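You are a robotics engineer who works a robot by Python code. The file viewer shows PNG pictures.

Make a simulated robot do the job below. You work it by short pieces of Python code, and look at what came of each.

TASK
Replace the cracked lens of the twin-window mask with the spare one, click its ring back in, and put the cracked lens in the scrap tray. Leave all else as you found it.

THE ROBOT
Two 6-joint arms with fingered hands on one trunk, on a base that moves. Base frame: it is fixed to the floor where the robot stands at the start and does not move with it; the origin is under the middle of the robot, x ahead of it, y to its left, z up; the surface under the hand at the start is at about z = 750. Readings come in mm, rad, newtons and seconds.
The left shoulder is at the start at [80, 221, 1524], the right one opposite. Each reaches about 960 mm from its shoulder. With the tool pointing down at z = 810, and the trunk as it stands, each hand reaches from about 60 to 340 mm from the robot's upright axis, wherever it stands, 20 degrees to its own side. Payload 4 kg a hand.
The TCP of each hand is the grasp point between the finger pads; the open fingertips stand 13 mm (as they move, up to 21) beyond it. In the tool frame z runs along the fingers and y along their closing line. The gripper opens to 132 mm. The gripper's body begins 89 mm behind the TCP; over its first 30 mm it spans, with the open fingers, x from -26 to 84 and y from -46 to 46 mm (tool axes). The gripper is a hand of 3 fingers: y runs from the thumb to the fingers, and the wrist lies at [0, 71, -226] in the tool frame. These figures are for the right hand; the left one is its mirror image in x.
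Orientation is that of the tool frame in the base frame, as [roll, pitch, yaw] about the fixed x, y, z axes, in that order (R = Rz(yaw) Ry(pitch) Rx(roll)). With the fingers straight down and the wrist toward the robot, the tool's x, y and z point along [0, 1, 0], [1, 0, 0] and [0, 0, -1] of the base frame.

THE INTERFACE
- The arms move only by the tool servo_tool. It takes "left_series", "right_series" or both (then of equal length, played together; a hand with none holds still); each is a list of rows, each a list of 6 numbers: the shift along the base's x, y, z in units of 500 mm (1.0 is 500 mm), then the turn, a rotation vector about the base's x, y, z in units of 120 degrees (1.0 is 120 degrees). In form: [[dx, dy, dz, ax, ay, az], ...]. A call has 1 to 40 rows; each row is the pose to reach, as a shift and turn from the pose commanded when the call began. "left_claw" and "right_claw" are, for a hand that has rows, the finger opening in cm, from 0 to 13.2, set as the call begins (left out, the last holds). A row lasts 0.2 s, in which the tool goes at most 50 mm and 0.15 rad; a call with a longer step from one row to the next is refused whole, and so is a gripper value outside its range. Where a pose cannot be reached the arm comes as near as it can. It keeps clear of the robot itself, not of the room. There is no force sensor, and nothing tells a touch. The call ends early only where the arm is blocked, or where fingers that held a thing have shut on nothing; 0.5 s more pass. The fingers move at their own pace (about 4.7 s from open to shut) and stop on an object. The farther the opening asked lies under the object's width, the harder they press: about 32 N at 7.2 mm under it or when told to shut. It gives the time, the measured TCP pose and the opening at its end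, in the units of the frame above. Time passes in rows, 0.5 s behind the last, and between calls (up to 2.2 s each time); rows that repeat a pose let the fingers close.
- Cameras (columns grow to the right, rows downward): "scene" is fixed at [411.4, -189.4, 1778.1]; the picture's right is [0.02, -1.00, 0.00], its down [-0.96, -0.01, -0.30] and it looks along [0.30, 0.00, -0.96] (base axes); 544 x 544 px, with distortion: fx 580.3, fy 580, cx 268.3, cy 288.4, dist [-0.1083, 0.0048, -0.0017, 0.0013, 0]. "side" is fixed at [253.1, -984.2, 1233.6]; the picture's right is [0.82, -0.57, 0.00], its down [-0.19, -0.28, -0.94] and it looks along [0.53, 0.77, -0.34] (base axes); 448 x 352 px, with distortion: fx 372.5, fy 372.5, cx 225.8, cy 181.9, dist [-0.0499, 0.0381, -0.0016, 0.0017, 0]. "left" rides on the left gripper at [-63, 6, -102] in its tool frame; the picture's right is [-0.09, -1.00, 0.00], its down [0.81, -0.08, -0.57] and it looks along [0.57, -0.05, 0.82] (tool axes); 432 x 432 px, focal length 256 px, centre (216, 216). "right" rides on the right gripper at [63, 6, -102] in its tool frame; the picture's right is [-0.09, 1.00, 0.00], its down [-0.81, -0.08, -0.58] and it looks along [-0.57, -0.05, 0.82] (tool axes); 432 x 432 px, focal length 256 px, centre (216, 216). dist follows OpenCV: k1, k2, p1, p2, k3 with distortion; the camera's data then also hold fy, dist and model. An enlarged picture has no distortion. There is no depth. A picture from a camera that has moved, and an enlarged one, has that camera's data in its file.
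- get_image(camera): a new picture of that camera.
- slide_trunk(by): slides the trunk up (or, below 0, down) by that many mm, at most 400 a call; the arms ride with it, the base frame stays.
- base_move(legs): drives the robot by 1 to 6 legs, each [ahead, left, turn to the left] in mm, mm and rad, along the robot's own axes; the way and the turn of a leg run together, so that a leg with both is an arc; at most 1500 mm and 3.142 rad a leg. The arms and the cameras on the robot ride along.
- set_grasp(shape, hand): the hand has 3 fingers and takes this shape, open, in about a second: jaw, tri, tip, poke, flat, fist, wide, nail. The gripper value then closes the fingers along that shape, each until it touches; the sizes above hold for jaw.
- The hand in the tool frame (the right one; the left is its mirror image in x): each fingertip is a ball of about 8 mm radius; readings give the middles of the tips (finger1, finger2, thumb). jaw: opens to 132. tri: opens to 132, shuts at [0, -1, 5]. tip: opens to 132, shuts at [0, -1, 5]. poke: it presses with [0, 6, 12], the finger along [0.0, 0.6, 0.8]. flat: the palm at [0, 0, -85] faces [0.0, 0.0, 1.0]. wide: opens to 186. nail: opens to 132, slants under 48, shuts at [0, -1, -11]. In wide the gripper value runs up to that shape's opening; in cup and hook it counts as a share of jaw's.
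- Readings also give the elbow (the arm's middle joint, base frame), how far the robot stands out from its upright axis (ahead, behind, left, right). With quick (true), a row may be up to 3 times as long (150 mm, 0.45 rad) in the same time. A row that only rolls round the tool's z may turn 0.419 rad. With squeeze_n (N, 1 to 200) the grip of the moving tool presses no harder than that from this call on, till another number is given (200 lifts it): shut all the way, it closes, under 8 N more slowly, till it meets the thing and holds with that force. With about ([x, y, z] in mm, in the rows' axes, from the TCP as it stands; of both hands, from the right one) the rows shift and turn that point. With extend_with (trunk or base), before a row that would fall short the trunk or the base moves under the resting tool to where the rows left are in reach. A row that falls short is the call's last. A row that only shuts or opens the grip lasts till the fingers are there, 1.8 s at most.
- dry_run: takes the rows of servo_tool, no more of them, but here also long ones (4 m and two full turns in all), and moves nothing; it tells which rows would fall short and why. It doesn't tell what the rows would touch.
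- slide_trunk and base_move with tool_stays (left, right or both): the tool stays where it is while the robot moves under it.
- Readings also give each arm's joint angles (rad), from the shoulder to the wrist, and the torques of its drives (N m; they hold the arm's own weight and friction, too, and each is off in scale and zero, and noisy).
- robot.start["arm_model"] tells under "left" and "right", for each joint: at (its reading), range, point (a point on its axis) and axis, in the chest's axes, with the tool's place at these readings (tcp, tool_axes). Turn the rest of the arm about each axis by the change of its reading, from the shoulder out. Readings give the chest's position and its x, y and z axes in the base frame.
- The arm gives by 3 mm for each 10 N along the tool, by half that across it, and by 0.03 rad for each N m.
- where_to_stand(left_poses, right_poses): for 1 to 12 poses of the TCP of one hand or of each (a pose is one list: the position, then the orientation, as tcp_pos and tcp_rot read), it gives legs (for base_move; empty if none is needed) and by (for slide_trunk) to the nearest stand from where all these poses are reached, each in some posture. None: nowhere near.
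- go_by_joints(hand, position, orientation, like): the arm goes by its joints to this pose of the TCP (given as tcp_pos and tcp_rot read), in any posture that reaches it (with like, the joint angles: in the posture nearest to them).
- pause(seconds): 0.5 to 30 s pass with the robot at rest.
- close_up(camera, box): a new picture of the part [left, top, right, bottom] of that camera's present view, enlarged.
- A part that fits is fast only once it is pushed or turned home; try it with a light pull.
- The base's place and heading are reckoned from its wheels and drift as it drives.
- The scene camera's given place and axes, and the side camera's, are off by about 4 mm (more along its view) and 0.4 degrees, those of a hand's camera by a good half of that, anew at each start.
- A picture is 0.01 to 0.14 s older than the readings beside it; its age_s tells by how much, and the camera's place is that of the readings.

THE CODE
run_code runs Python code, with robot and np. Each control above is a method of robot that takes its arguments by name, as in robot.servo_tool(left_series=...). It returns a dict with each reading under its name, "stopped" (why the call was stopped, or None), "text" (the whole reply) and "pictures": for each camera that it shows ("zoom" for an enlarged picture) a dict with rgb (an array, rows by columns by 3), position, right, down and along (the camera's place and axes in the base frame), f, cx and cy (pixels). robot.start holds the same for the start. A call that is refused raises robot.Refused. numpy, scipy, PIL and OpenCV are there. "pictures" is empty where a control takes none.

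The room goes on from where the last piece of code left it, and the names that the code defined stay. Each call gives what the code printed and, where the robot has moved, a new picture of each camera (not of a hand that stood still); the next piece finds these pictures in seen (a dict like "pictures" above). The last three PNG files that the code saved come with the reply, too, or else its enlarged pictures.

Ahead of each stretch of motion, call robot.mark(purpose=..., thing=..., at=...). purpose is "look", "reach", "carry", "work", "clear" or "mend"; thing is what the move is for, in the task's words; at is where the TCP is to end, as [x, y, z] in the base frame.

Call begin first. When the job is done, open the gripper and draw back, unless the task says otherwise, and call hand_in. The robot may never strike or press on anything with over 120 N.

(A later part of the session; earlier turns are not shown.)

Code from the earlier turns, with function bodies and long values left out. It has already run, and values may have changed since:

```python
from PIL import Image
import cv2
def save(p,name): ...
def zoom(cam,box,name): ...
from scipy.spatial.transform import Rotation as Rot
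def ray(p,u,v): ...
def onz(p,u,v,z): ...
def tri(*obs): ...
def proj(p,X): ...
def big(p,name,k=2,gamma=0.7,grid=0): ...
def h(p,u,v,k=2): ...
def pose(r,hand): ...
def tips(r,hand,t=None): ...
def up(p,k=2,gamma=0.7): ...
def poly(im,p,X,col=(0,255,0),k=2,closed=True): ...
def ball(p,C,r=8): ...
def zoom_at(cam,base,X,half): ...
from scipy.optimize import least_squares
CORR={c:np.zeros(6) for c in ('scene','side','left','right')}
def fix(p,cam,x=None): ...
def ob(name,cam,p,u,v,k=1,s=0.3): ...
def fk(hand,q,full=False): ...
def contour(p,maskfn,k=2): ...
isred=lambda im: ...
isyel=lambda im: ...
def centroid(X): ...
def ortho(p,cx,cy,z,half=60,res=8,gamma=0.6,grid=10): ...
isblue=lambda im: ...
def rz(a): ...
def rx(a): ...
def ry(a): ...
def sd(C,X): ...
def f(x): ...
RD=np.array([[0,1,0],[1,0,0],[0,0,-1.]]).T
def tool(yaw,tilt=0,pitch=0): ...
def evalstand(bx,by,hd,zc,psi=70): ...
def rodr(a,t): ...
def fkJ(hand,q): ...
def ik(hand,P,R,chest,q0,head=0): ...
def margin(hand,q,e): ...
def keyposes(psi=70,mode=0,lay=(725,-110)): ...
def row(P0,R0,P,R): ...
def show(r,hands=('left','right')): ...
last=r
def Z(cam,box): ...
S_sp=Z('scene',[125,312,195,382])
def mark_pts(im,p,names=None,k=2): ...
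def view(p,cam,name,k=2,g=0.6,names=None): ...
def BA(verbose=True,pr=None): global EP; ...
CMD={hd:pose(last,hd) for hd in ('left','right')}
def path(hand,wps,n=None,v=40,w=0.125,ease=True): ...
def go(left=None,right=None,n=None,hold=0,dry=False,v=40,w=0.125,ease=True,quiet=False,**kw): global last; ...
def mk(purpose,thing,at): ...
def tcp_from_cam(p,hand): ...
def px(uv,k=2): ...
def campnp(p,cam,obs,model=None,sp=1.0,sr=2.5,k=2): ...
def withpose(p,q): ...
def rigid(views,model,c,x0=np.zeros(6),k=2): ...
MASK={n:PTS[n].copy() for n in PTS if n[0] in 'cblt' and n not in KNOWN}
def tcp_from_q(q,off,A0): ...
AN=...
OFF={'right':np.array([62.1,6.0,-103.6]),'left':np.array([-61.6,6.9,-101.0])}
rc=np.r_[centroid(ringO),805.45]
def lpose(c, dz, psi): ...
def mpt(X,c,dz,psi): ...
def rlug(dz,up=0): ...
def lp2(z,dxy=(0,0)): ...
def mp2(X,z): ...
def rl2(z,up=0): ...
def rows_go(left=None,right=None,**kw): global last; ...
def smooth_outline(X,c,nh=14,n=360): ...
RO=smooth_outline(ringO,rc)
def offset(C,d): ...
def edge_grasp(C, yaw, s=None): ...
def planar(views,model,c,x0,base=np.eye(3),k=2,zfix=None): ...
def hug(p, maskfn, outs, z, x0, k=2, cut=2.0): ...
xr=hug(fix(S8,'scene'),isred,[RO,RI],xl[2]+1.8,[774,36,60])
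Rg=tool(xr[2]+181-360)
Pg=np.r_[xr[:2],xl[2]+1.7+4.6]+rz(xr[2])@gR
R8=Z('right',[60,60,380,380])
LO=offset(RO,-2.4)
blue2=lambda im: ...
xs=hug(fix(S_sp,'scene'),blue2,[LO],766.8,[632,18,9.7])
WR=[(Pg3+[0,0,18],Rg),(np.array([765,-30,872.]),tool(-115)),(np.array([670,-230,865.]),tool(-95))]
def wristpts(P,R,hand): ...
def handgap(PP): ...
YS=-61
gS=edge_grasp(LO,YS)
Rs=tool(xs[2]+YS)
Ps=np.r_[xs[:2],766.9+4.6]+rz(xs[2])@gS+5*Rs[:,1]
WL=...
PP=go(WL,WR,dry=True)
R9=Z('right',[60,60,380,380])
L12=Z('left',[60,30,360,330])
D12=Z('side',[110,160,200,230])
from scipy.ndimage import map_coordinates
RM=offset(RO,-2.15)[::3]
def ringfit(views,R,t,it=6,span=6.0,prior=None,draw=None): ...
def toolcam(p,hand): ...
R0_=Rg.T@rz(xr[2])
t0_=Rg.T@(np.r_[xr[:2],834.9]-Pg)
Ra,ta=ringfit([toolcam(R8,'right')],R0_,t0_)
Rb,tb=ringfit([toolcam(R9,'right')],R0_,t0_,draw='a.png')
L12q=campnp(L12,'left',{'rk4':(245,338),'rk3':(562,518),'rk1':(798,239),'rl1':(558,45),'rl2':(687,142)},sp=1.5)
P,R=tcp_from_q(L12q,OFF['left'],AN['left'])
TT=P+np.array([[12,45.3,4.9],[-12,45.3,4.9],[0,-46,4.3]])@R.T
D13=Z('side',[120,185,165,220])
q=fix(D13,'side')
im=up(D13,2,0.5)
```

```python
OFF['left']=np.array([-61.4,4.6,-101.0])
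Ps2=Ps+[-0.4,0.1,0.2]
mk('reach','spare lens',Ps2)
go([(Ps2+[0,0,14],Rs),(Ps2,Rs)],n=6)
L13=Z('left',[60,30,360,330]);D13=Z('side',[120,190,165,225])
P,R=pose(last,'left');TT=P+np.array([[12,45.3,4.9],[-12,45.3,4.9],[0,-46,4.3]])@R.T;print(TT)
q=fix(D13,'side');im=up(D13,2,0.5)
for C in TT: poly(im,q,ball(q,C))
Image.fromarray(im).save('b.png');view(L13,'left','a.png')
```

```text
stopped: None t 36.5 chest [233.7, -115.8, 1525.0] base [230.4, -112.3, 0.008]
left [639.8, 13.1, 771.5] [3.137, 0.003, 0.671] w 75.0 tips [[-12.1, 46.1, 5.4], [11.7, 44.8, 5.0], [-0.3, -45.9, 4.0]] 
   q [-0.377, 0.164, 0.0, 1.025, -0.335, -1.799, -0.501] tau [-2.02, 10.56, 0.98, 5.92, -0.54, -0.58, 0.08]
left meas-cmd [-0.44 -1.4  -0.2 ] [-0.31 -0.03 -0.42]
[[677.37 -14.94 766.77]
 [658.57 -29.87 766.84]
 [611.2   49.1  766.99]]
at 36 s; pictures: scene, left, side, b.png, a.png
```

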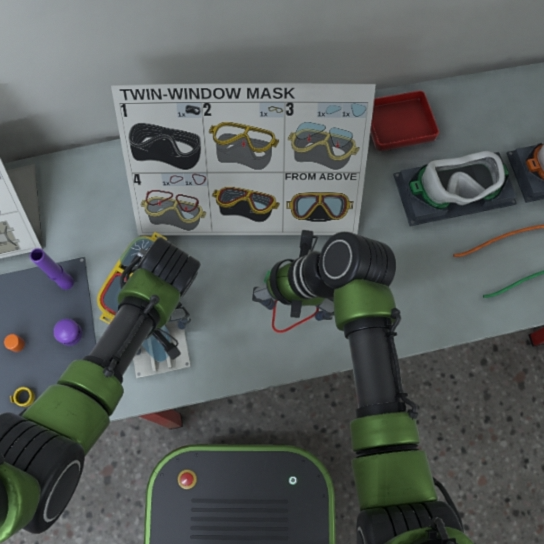

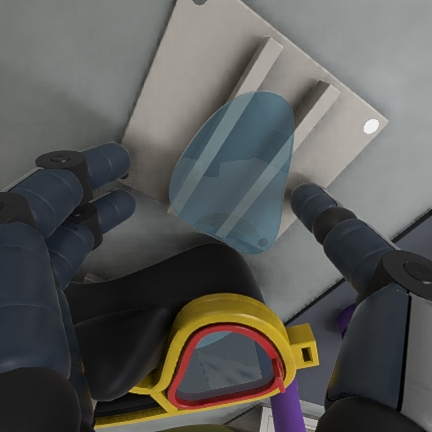

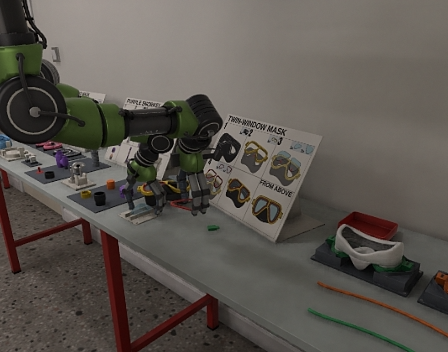

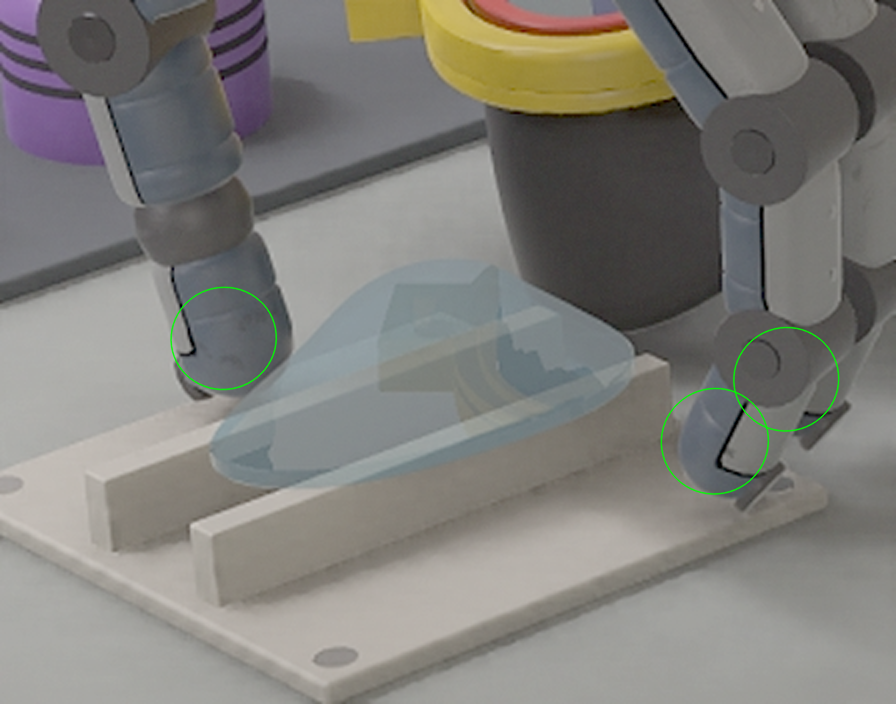

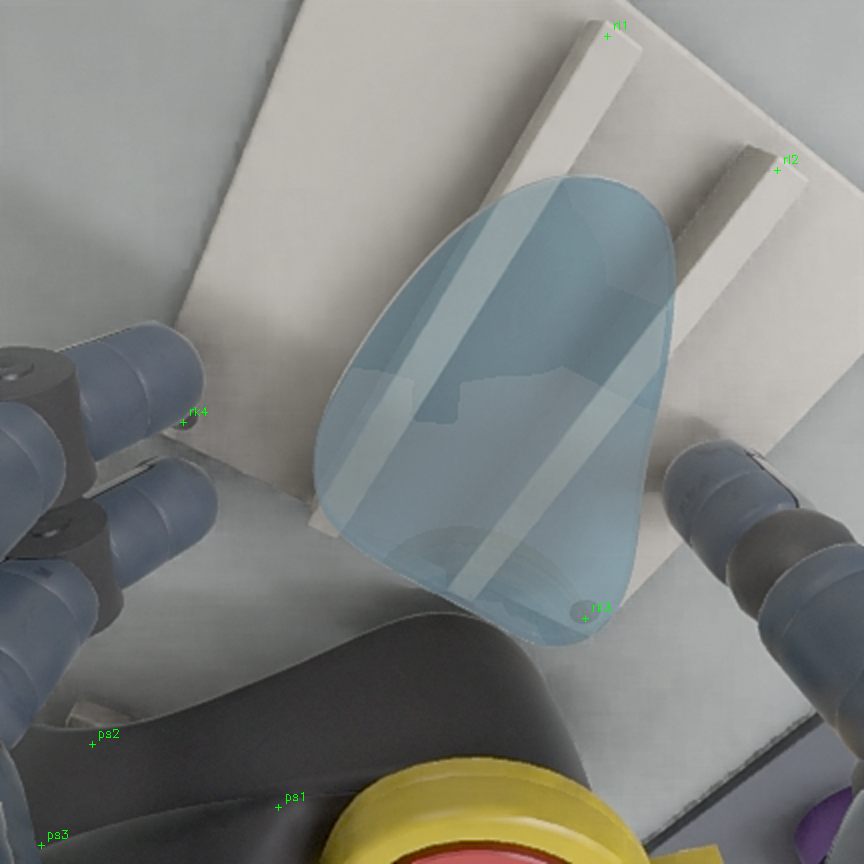

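```python
go([(Ps2,Rs)],n=1,left_claw=4.2,squeeze_n=7)
L14=Z('left',[60,30,360,330]);D14=Z('side',[120,190,165,225])
big(L14,'a.png',2,0.6);big(D14,'b.png',2,0.5)
```

```text
stopped: None t 37.7 chest [233.7, -115.8, 1525.0] base [230.4, -112.3, 0.008]
left [639.7, 13.2, 771.5] [3.137, 0.004, 0.671] w 47.7 tips [[-12.7, 32.5, 4.5], [12.7, 32.1, 5.1], [0.0, -31.8, 3.6]] 
   q [-0.377, 0.164, 0.0, 1.025, -0.335, -1.799, -0.501] tau [-2.33, 10.57, 0.64, 5.82, -0.48, -0.56, 0.02]
left meas-cmd [-0.54 -1.3  -0.2 ] [-0.35  0.01 -0.42]
at 38 s; pictures: scene, left, side, a.png, b.png
```

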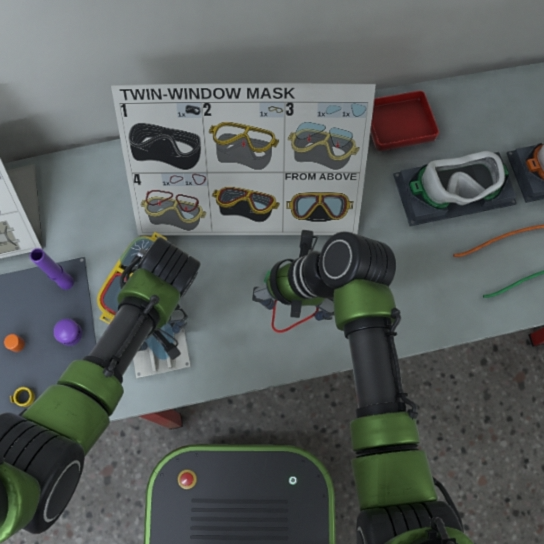

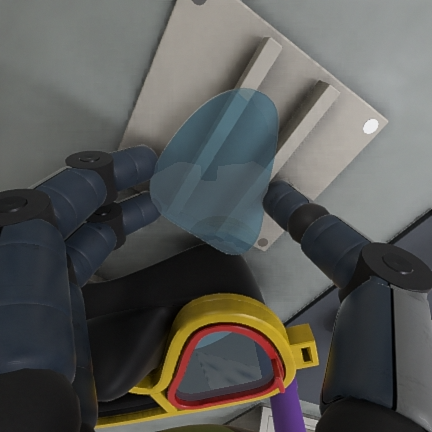

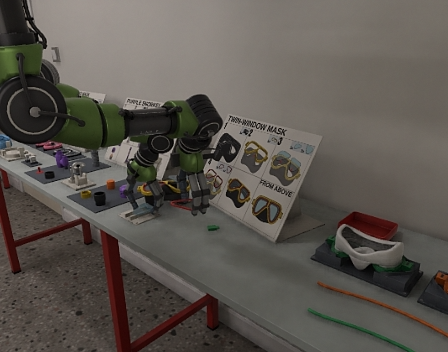

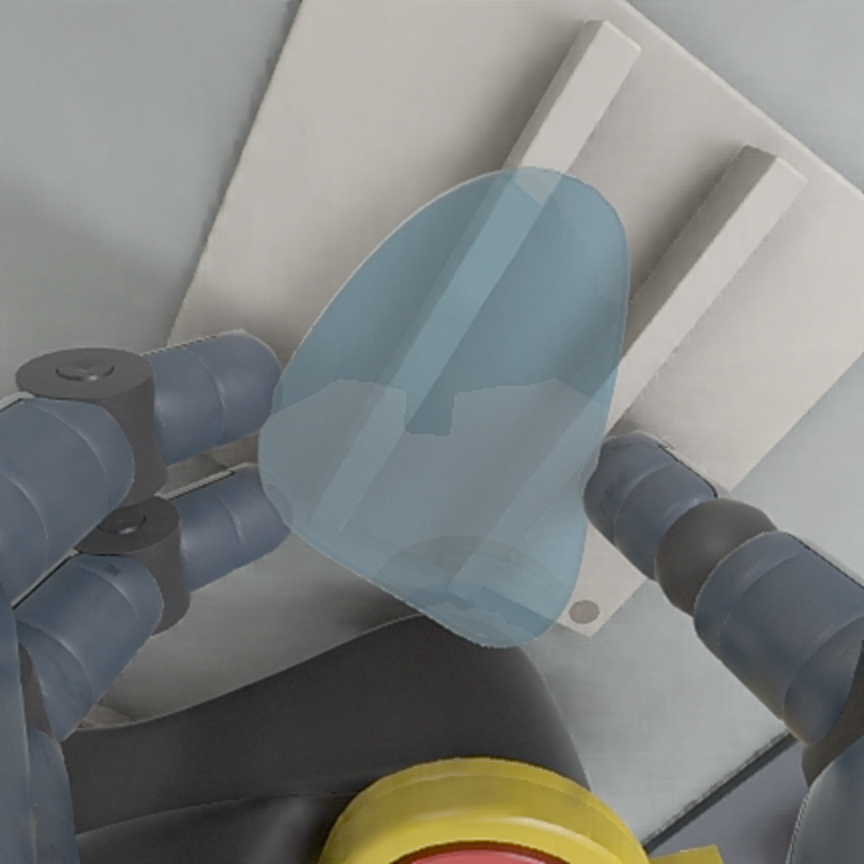

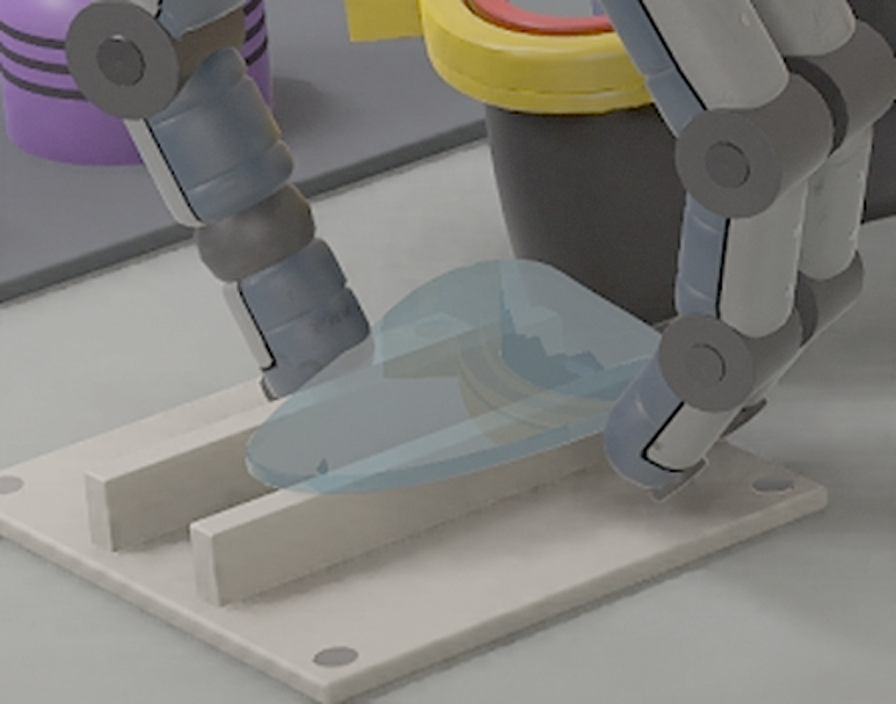

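```python
def place(Robj,tobj,Rin,tin):
    R=Robj@Rin.T;return np.array(tobj,float)-R@tin,R
ringC=np.array([622.5,15.5,766.9])
Pq,Rq=place(rz(100),ringC,Rb,tb);print(Pq,Rot.from_matrix(Rq@tool(-80).T).as_rotvec(degrees=True))
WL=[(Ps2+[-5,0,9],Rs),(Ps2+[-26,8,36],tool(-48,0,-6)),(np.array([600,90,850.]),tool(-25,-5,-17)),(np.array([605,175,862.]),tool(5,-10,-17))]
WR=[(np.array([665,-215,860.]),tool(-93)),(np.array([640,-90,830.]),tool(-84)),(Pq+[0,0,22],Rq)]
n=16
PL=path('left',WL,12);PR=path('right',WR,12)
Lrows=list(zip(*PL))+[WL[-1]]*4;Rrows=[CMD['right']]*4+list(zip(*PR))
def dry_rows(left=None,right=None):
    args={};PP={}
    for hd,W in (('left',left),('right',right)):
        if not W: continue
        args[hd+'_series']=[[float(a) for a in row(*CMD[hd],p,r)] for p,r in W];PP[hd]=([w[0] for w in W],[w[1] for w in W])
        q=last[hd+'_joint angles'];ms=[]
        for p,r in W:
            q,e=ik(hd,p,r,np.array(last['chest position']),q,last['robot x, y, heading'][2]);ms.append(margin(hd,q,e))
        WW=[CMD[hd]]+list(W)
        print(hd,'margins',np.array(ms),'q',q,'max step',max(np.linalg.norm(a[0]-b[0]) for a,b in zip(WW,WW[1:])).round(1),max(Rot.from_matrix(a[1]@b[1].T).magnitude() for a,b in zip(WW,WW[1:])))
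    handgap(PP);print(robot.dry_run(**args)['text'])
dry_rows(Lrows,Rrows)
```

```text
[629.91  14.2  770.61] [-1.18 -1.83  0.15]
left margins [0.18 0.13 0.11 0.1  0.1  0.11 0.1  0.09 0.07 0.06 0.05 0.05 0.05 0.05 0.05 0.05] q [ 0.35 -0.17  0.    1.69  0.05 -1.96 -0.29] max step 24.3 0.11886444656291616
right margins [0.6  0.6  0.6  0.6  0.61 0.63 0.67 0.71 0.74 0.78 0.83 0.83 0.75 0.66 0.58 0.56] q [-0.71  0.22  0.    1.01  0.7  -0.95  1.77] max step 27.1 0.032323444536320044
hand gap [ 84. 103. 132. 151. 170. 180. 179. 173. 163. 155. 141. 120.  98.  79.  68.  65.]
every row is in reach
left fingertips at the last pose, as now bent (base frame): [[638.0, 167.0, 868.0], [635.0, 190.0, 864.0], [575.0, 170.0, 848.0]]
right fingertips at the last pose, as now bent (base frame): [[650.0, -25.0, 788.0], [626.0, -29.0, 788.0], [623.0, 55.0, 787.0]]
at 38 s; pictures: scene, side
```

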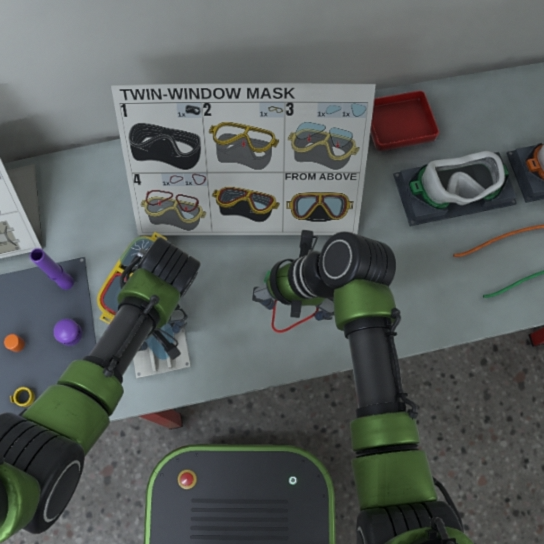

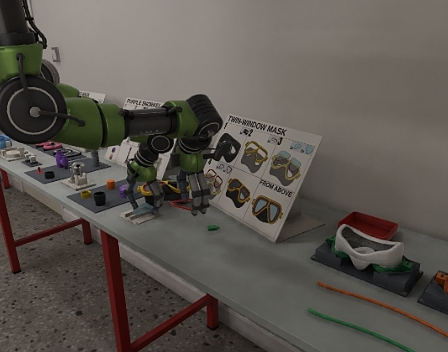

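```python
mk('carry','ring',Pq+[0,0,22])
rows_go(Lrows,Rrows)
R10=Z('right',[60,20,380,340]);L15=Z('left',[60,30,360,330]);D15=Z('side',[112,180,172,227])
view(R10,'right','a.png');big(L15,'b.png',2,0.6);big(D15,'c.png',2,0.5)
```

```text
stopped: None t 42.2 chest [230.6, -114.9, 1523.5] base [230.4, -112.3, 0.008]
left [603.5, 174.4, 862.1] [2.843, 0.177, 1.648] w 47.3 tips [[-12.7, 32.5, 4.5], [12.7, 32.1, 5.1], [0.0, -31.8, 3.6]] 
   q [0.354, -0.176, 0.0, 1.703, 0.051, -1.957, -0.307] tau [-2.34, 4.31, 0.72, 6.84, -0.16, -0.37, -0.05]
right [630.4, 14.4, 794.1] [3.112, -0.031, 0.173] w 65.1 tips [[11.6, 42.1, 4.9], [-12.2, 42.8, 4.9], [0.2, -40.7, 3.8]] 
   q [-0.721, 0.218, 0.0, 1.026, 0.684, -0.953, 1.787] tau [-0.52, 11.78, 0.89, 7.6, 0.39, 0.12, 0.06]
left meas-cmd [-1.5 -0.6  0.1] [-0.13 -0.12 -0.56]
right meas-cmd [0.49 0.2  1.49] [-0.18 -0.21 -0.27]
at 42 s; pictures: scene, right, left, side, a.png, b.png, c.png
```

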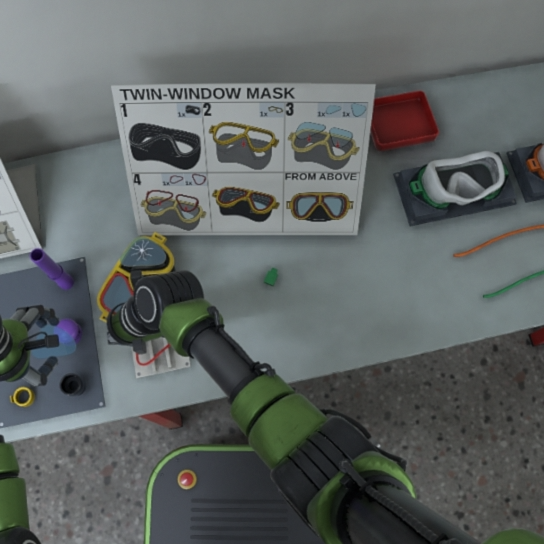

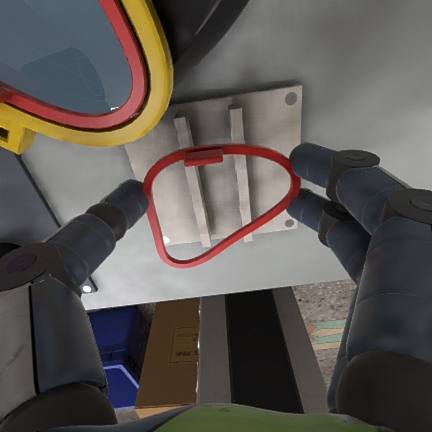

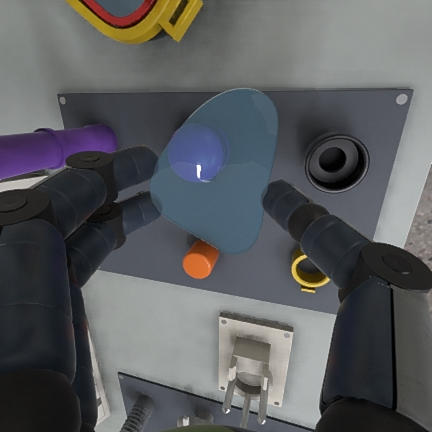

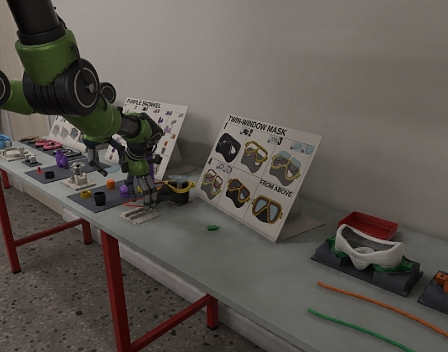

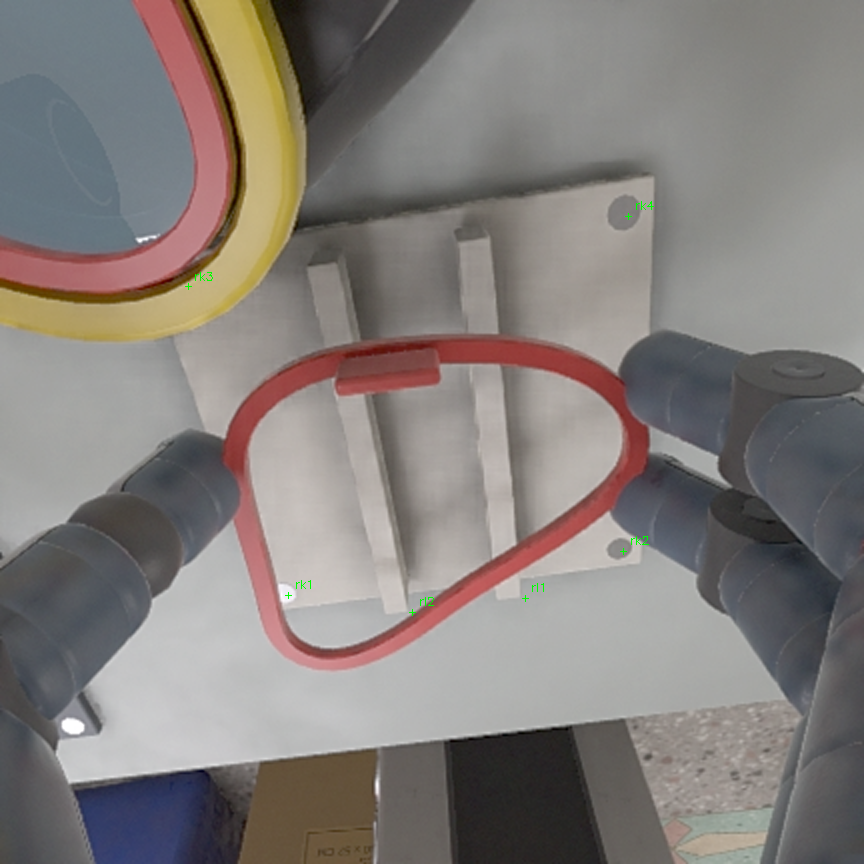

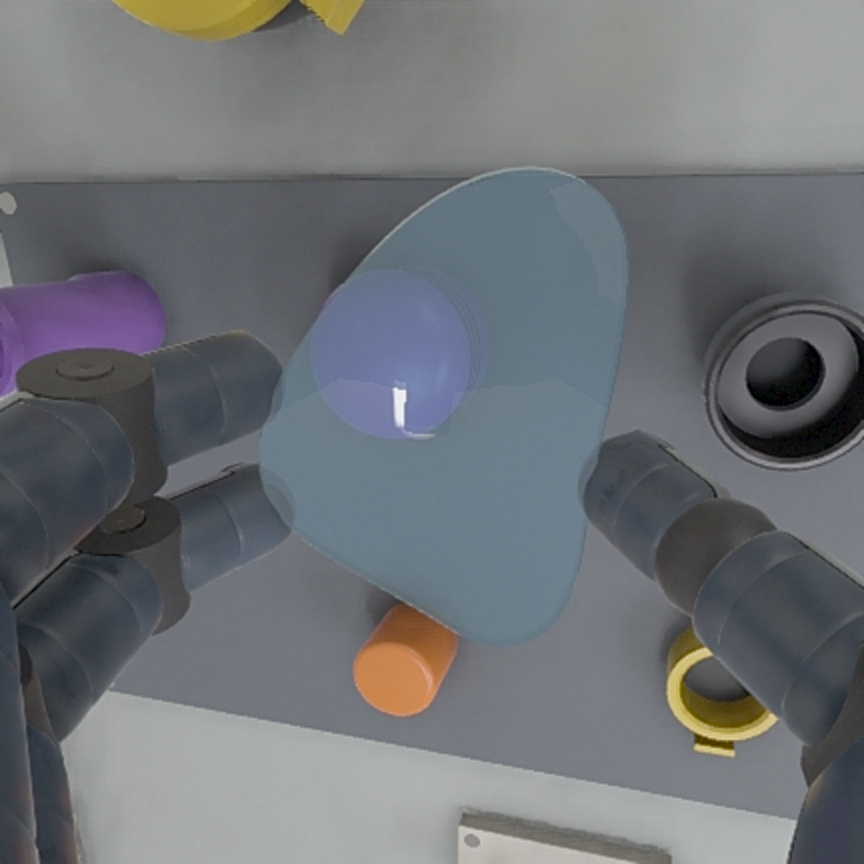

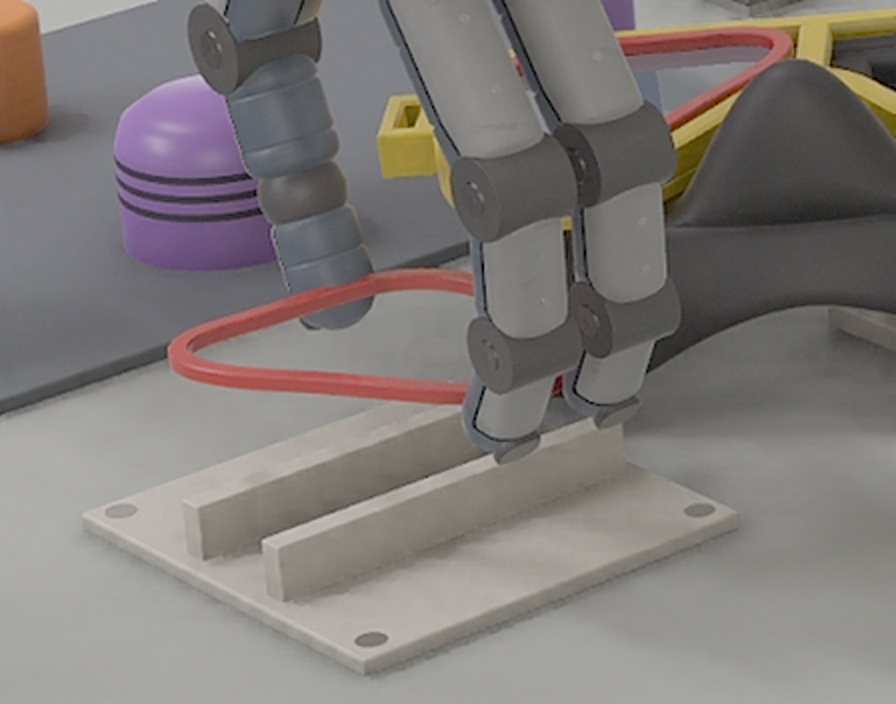

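```python
R10q=campnp(R10,'right',{'rk4':(624,212),'rk2':(619,549),'rk1':(283,593),'rl1':(520,595),'rl2':(408,611)},sp=1.5)
P,R=tcp_from_q(R10q,OFF['right'],AN['right']);print(P,CMD['right'][0])
Rw,tw=ringfit([R10q,fix(D15,'side')],R@Rb,P+R@tb,draw='a.png')
S10=Z('scene',[90,222,190,322]);big(S10,'b.png',2,0.7)
D16=Z('side',[155,168,205,207]);big(D16,'c.png',2,0.5)
```

```text
pnp right [ 0.9   0.42  0.54 -0.37  1.49 -0.38] rms 0.10758138690808725
[630.16  13.7  792.63] [629.91  14.2  792.61]
ringfit n [92, 59] rms 0.131 [623.19  15.18 789.76] [-0.35  0.22 99.84]
at 42 s; pictures: a.png, b.png, c.png
```

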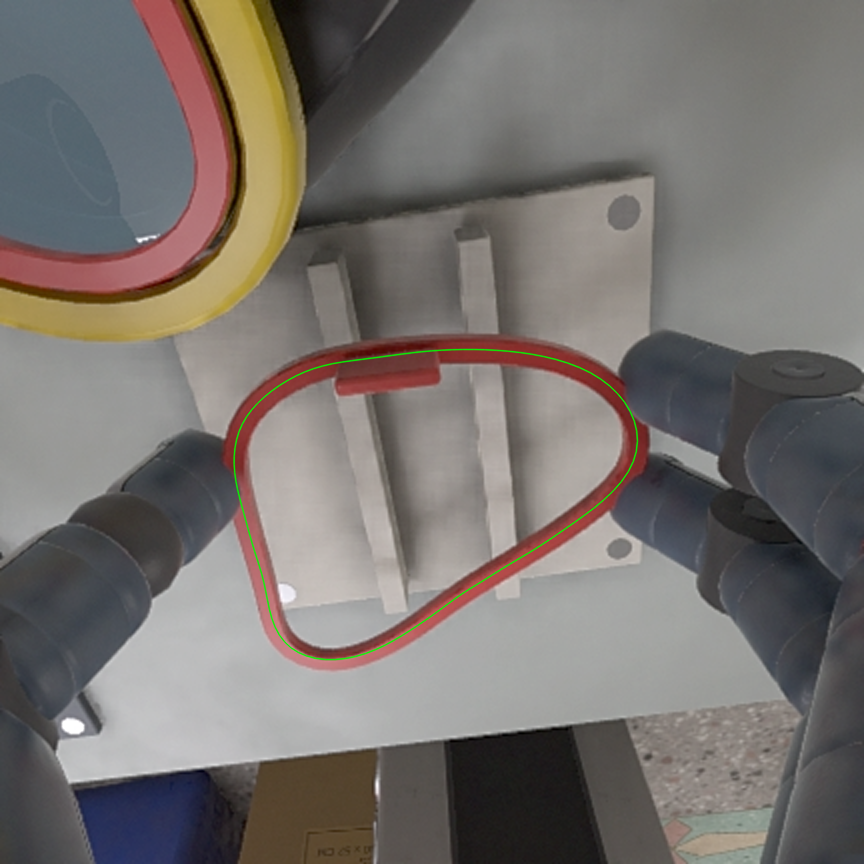

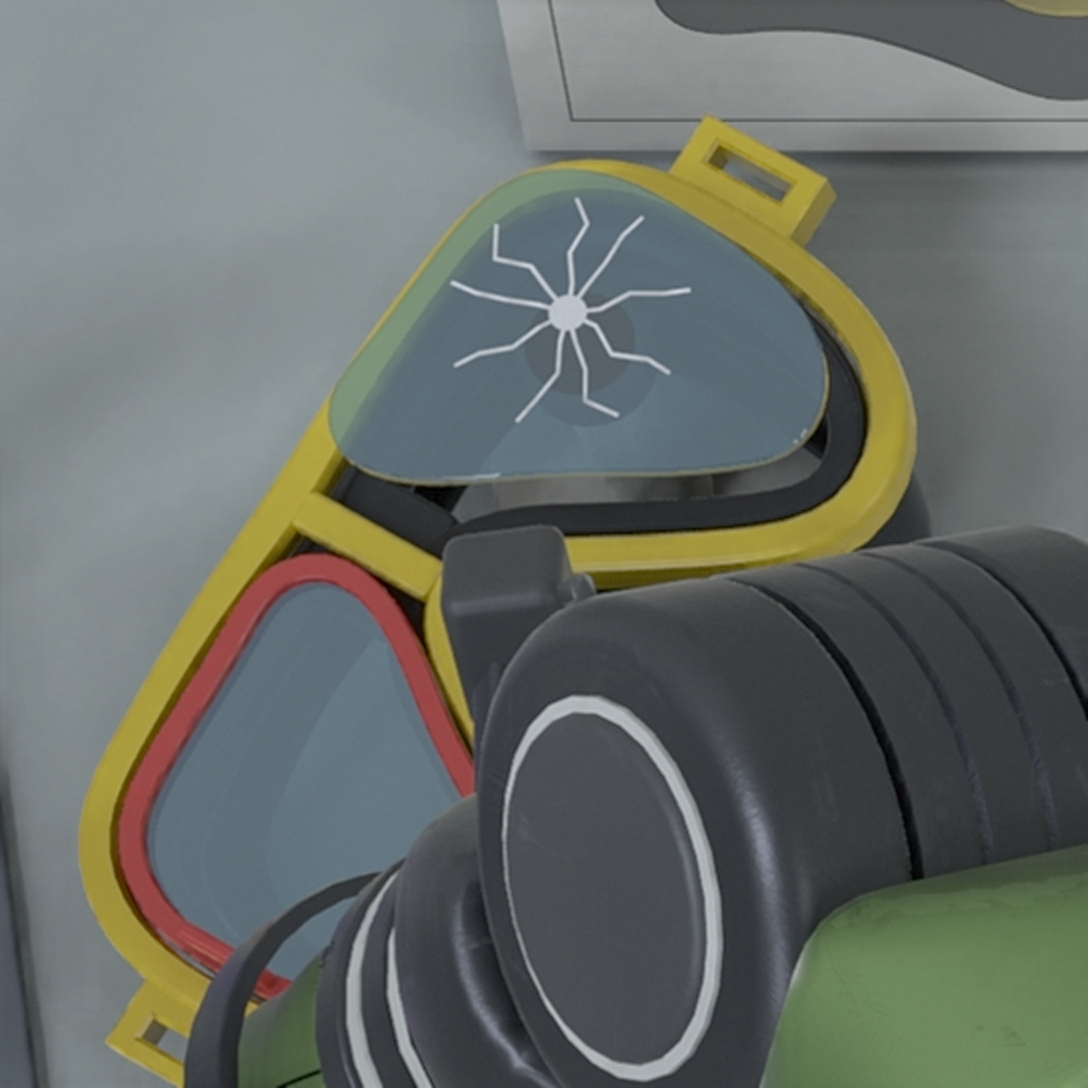

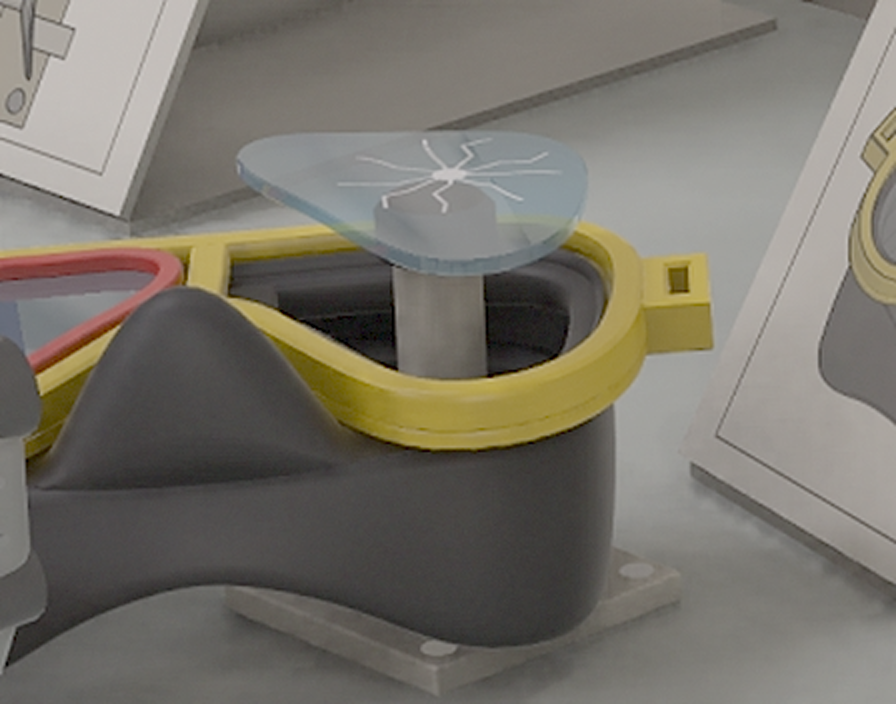

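```python
vS={'crack':(567,312),'c1':(451,282),'c2':(496,224),'c3':(576,198),'c4':(643,216),'c5':(691,289),'c6':(670,373),'c7':(619,415),'c8':(516,422),'c9':(454,366)}
vD={'crack':(449,174),'c1':(425,140),'c2':(490,139),'c3':(547,153),'c4':(561,172),'c5':(523,200),'c6':(445,212),'c7':(384,207),'c8':(338,184),'c9':(357,157)}
xl=planar([(fix(S10,'scene'),vS),(fix(D16,'side'),vD)],MASK,rc,[774,36,832,60.],ry(0.68))
gC=edge_grasp(LO,182);Rc_=tool(xl[3]+182-360);Pc=np.r_[xl[:2],xl[2]-1.6+4.5]+rz(xl[3])@gC;print(Pc)
Pq2=CMD['right'][0]+[0,0,-22.5]
mk('carry','ring',Pq2)
go(right=[(Pq2,Rq)],n=4)
mk('clear','ring',Pq2+[0,0,45])
go(right=[(Pq2,Rq)],n=1,right_claw=8.2)
R11=Z('right',[60,20,380,340]);big(R11,'a.png',2,0.7)
WR=[(Pq2+[0,0,42],Rq),(np.array([685,8,872.]),tool(-95)),(Pc+[-1.5,-0.3,27],Rc_)]
PP=go(right=WR,dry=True,v=30);handgap(PP)
```

```text
planar [773.74  35.03 832.98  58.34] rms 0.1630148115678703
s 7.6 fingers [45.  45.1] thumb -37.8 width 66.8 slopes [-31.91  35.11   3.86]
[778.29  27.67 835.88]
stopped: None t 43.4 chest [230.7, -114.7, 1523.5] base [230.4, -112.3, 0.008]
right [629.7, 15.3, 770.8] [3.112, -0.031, 0.173] w 65.1 tips [[12.5, 41.8, 6.5], [-12.2, 42.8, 4.9], [0.2, -40.7, 3.8]] 
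   q [-0.719, 0.26, 0.0, 0.895, 0.73, -0.885, 1.712] tau [-0.69, 12.05, 0.47, 6.49, 0.39, 0.29, 0.03]
right meas-cmd [-0.21  1.1   0.69] [-0.18 -0.21 -0.27]
stopped: None t 44.5 chest [230.6, -114.8, 1523.4] base [230.4, -112.3, 0.008]
right [629.4, 15.4, 770.7] [3.112, -0.031, 0.173] w 82.3 tips [[12.6, 48.9, 6.3], [-11.8, 48.8, 4.8], [-0.1, -49.8, 4.2]] 
   q [-0.721, 0.26, 0.0, 0.894, 0.73, -0.883, 1.712] tau [-1.63, 12.67, 0.5, 7.17, 0.37, 0.23, 0.12]
right meas-cmd [-0.51  1.2   0.59] [-0.18 -0.21 -0.27]
right 10 margins [0.47 0.6  0.72 0.8  0.81 0.76 0.69 0.57 0.45 0.4 ] q [-0.6   0.47  0.    0.85  0.43 -0.73  2.46]
every row is in reach
right fingertips at the last pose, as now bent (base frame): [[763.0, -20.0, 857.0], [743.0, -9.0, 858.0], [802.0, 71.0, 859.0]]
hand gap [ 73.  61.  53.  61.  79.  95. 109. 128. 141. 143.]
at 45 s; pictures: scene, right, side, a.png
```

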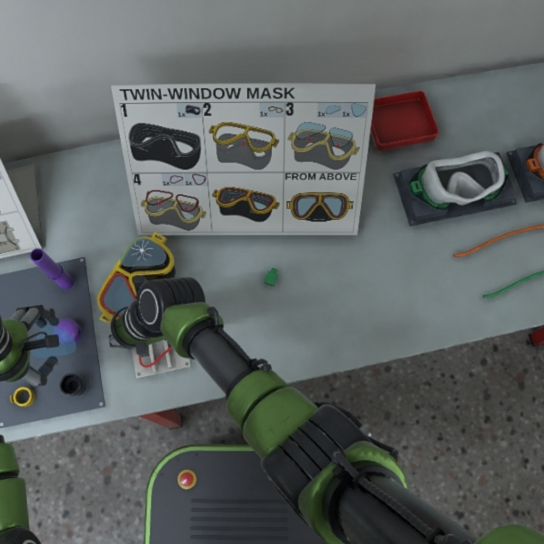

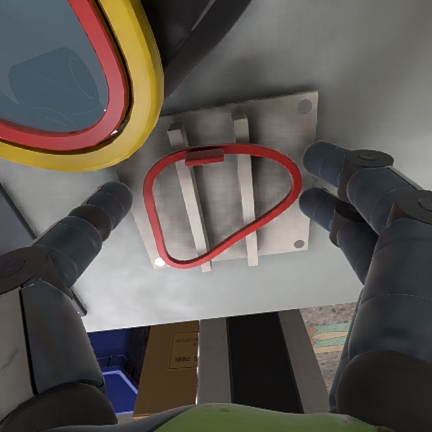

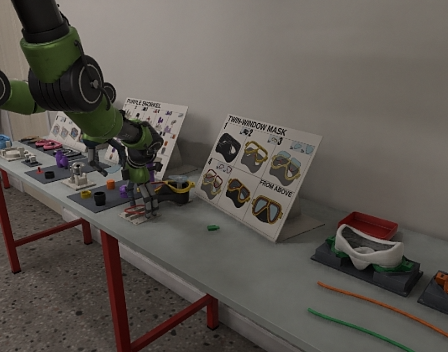

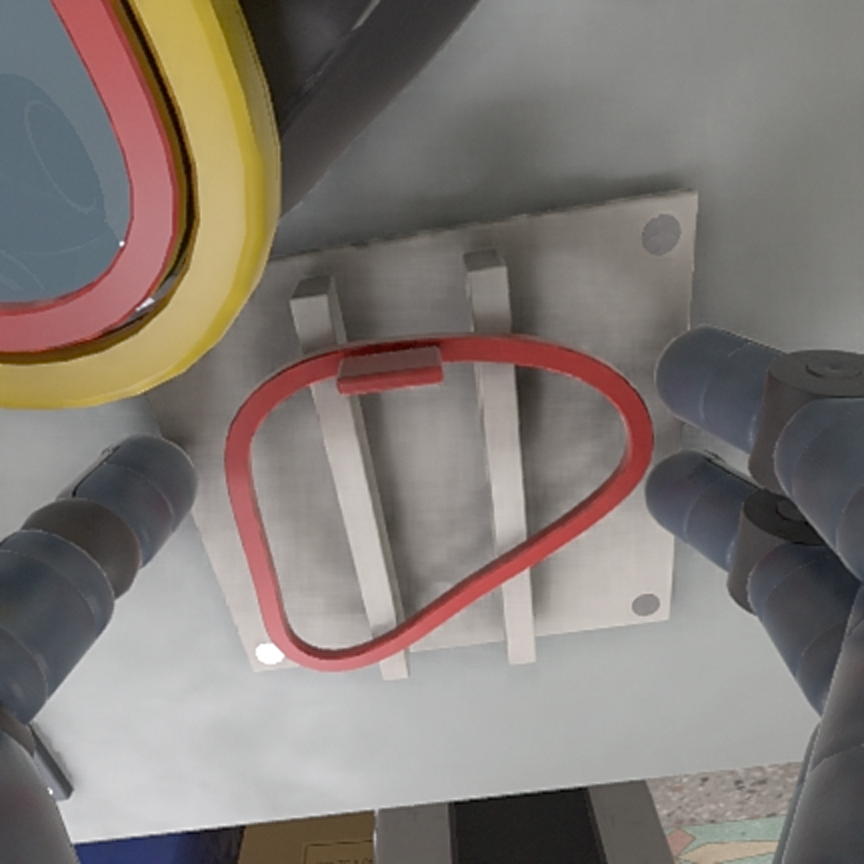

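```python
mk('reach','cracked lens',Pc)
WR=[(Pq2+[0,0,45],Rq),(np.array([685,8,872.]),tool(-95)),(Pc+[-4,-1,29],Rc_),(Pc+[-1.8,0.3,0.9],Rc_)]
go(right=WR,v=25,right_claw=7.9)
R12=Z('right',[60,60,380,380]);D17=Z('side',[162,163,198,191])
Rx=rz(xl[3])@ry(0.68);ML={n:Rx@(X-rc)+xl[:3] for n,X in MASK.items()}
big(R12,'a.png',2,0.8)
P,R=pose(last,'right');TT=P+np.array([[12,47.3,4.9],[-12,47.3,4.9],[0,-48.2,4.3]])@R.T;print(TT)
q=fix(D17,'side');im=up(D17,2,0.5)
for C in TT: poly(im,q,ball(q,C))
Image.fromarray(im).save('b.png')
```

```text
stopped: None t 47.5 chest [233.4, -114.6, 1524.2] base [230.4, -112.3, 0.008]
right [776.9, 28.7, 836.9] [3.137, -0.005, -0.523] w 79.0 tips [[12.3, 46.5, 6.4], [-11.8, 47.5, 5.4], [0.4, -47.7, 4.3]] 
   q [-0.613, 0.511, 0.0, 0.716, 0.463, -0.628, 2.416] tau [-1.8, 17.28, 0.85, 7.88, 0.27, 0.54, 0.08]
right meas-cmd [0.41 0.73 0.12] [-0.37 -0.12 -0.31]
[[763.68 -18.3  832.28]
 [742.89  -6.31 832.16]
 [800.98  70.43 832.38]]
at 48 s; pictures: scene, right, side, a.png, b.png
```

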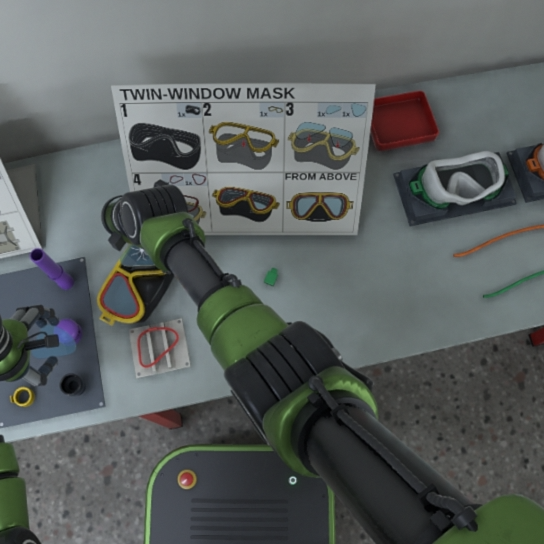

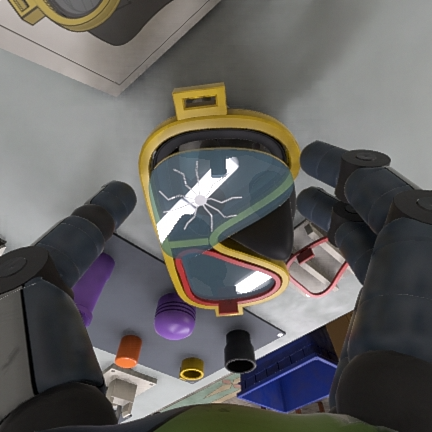

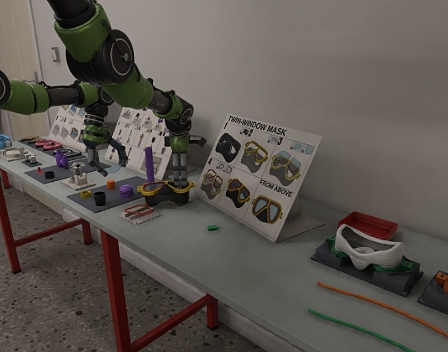

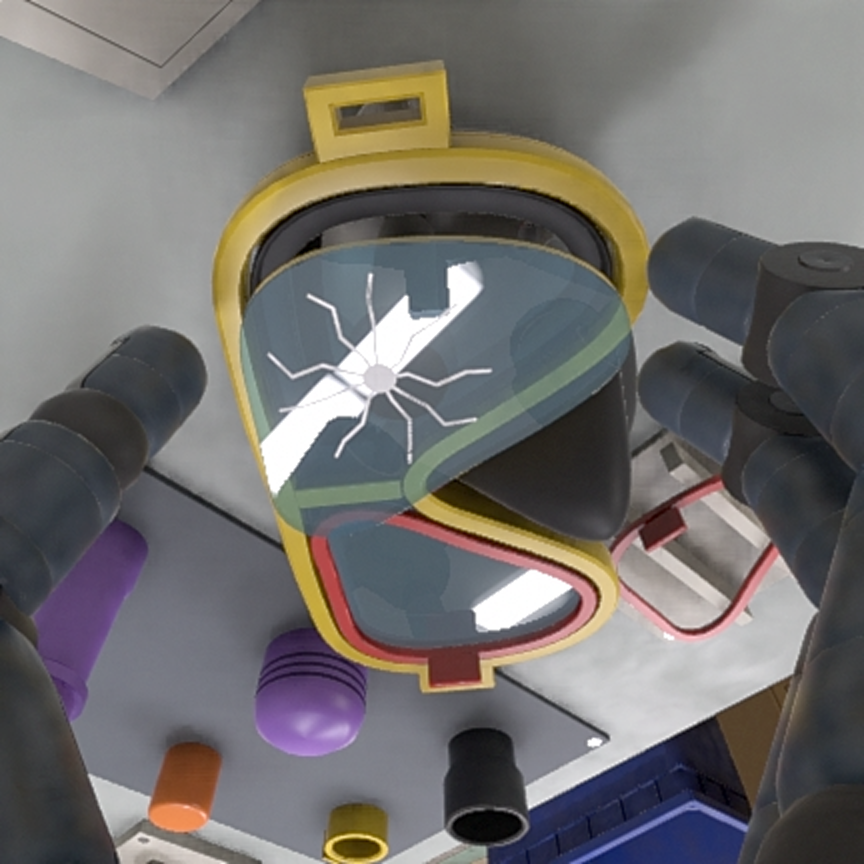

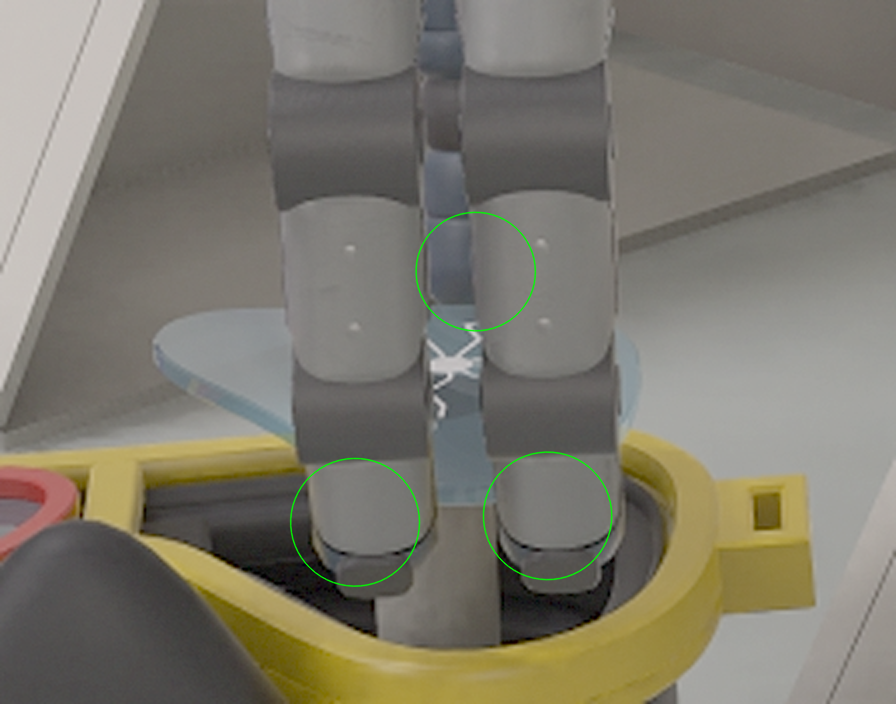

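```python
Pc2=CMD['right'][0]+[0.1,-0.3,-0.7]
go(right=[(Pc2,Rc_)],n=1,right_claw=5.8,squeeze_n=7)
R13=Z('right',[60,60,380,380]);big(R13,'a.png',2,0.8)
# pose of the spare in the left hand, from its outline
def lensfit(views,R,t,it=6,span=2.5,draw=None,w_tilt=0.02,w_z=0.02):
    R=R.copy();t=np.array(t,float);LM=LO[::3]
    for k in range(it):
        data=[]
        for q,skip in views:
            im=cv2.GaussianBlur(q['rgb'].astype(float),(0,0),0.8);bl=(im[...,2]+im[...,1])/2-im[...,0]
            X=LM@R.T+t;U=proj(q,X);T=np.roll(U,-1,0)-np.roll(U,1,0);T/=np.linalg.norm(T,axis=1)[:,None];N=np.c_[T[:,1],-T[:,0]]
            N*=np.sign(((U-U.mean(0))*N).sum());sc=q['f']/((X-q['position'])@q['along'])
            hz=1.3*np.sign(((proj(q,X+R[:,2])-U)*N).sum(1));M=offset(LM,-0.45)+hz[:,None]*[0,0,1];U=proj(q,M@R.T+t)
            ii=[];dd=[]
            for i in range(len(LM)):
                if any(np.hypot(*(U[i]-px(c[:2])))<c[2]/2 for c in skip): continue
                s=np.linspace(-1,1,61)*span*sc[i]*(2 if k<2 else 1);v=map_coordinates(bl,[U[i,1]+s*N[i,1],U[i,0]+s*N[i,0]],order=1,mode='nearest')
                g=-np.gradient(v);j=g.argmax()
                if j<3 or j>57 or v[:j].max()-v[j:].min()<6: continue
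                gg=np.clip(g-0.5*g[j],0,None);ii.append(i);dd.append(U[i]@N[i]+(gg*s).sum()/gg.sum())
            data.append((q,np.array(ii,int),np.array(dd),N,sc,M))
        def f(x):
            Rn=Rot.from_rotvec(np.radians(x[3:])).as_matrix()@R
            return np.r_[np.concatenate([((proj(q,M[ii]@Rn.T+t+x[:3])*N[ii]).sum(1)-dd)/sc[ii] for q,ii,dd,N,sc,M in data]),x*[0.02,0.02,w_z,w_tilt,w_tilt,0.02]]
        s=least_squares(f,np.zeros(6),loss='soft_l1',f_scale=0.2);t+=s.x[:3];R=Rot.from_rotvec(np.radians(s.x[3:])).as_matrix()@R
    print('lensfit n',[len(d[1]) for d in data],'rms',np.sqrt((s.fun**2).mean()).round(3),t,Rot.from_matrix(R).as_euler('xyz',degrees=True))
    if draw:
        for (q,_),nm,d in zip(views,draw,data):
            im=up(q);poly(im,q,d[5]@R.T+t);Image.fromarray(im).save(nm)
    return R,t
Ri=Rs.T@rz(xs[2]);ti=Rs.T@(np.r_[xs[:2],766.7]+5*Rs[:,1]-Ps);print(ti,Rot.from_matrix(Ri).as_euler('xyz',degrees=True))
sk=[(590,490,45),(275,390,40),(275,505,45)]
Rsp,tsp=lensfit([(toolcam(L15,'left'),sk)],Ri,ti,draw=['b.png'])
lensfit([(toolcam(L14,'left'),sk)],Ri,ti)
lensfit([(toolcam(L13,'left'),[])],Ri,ti-[0,7,0])
Rsp2,tsp2=lensfit([(toolcam(L15,'left'),sk)],Ri,ti,w_tilt=300,w_z=300)
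# the mask as it stands round the post
S11=Z('scene',[90,235,190,335]);big(S11,'c.png',2,0.7)
```

```text
stopped: None t 48.9 chest [233.1, -114.7, 1524.2] base [230.4, -112.3, 0.008]
right [776.9, 27.7, 835.7] [3.137, -0.007, -0.521] w 61.6 tips [[12.2, 40.1, 5.3], [-12.1, 40.6, 4.7], [0.2, -38.9, 4.3]] 
   q [-0.613, 0.513, 0.0, 0.709, 0.466, -0.623, 2.41] tau [-1.07, 17.27, 0.5, 8.0, 0.17, 0.48, 0.15]
right meas-cmd [ 0.31  0.03 -0.38] [-0.43 -0.22 -0.19]
[-4.7  -3.36  4.8 ] [180.   0.  29.]
lensfit n [90] rms 0.136 [-6.39 -1.9   1.68] [-179.14   -0.5    32.52]
lensfit n [90] rms 0.088 [-6.43 -1.94  1.47] [-179.2    -0.77   32.39]
lensfit n [120] rms 0.092 [ -5.8  -10.04   2.17] [-179.29   -1.72   28.67]
lensfit n [90] rms 0.984 [-5.88 -2.24  4.8 ] [-180.      0.     33.16]
at 49 s; pictures: scene, right, side, a.png, b.png, c.png
```

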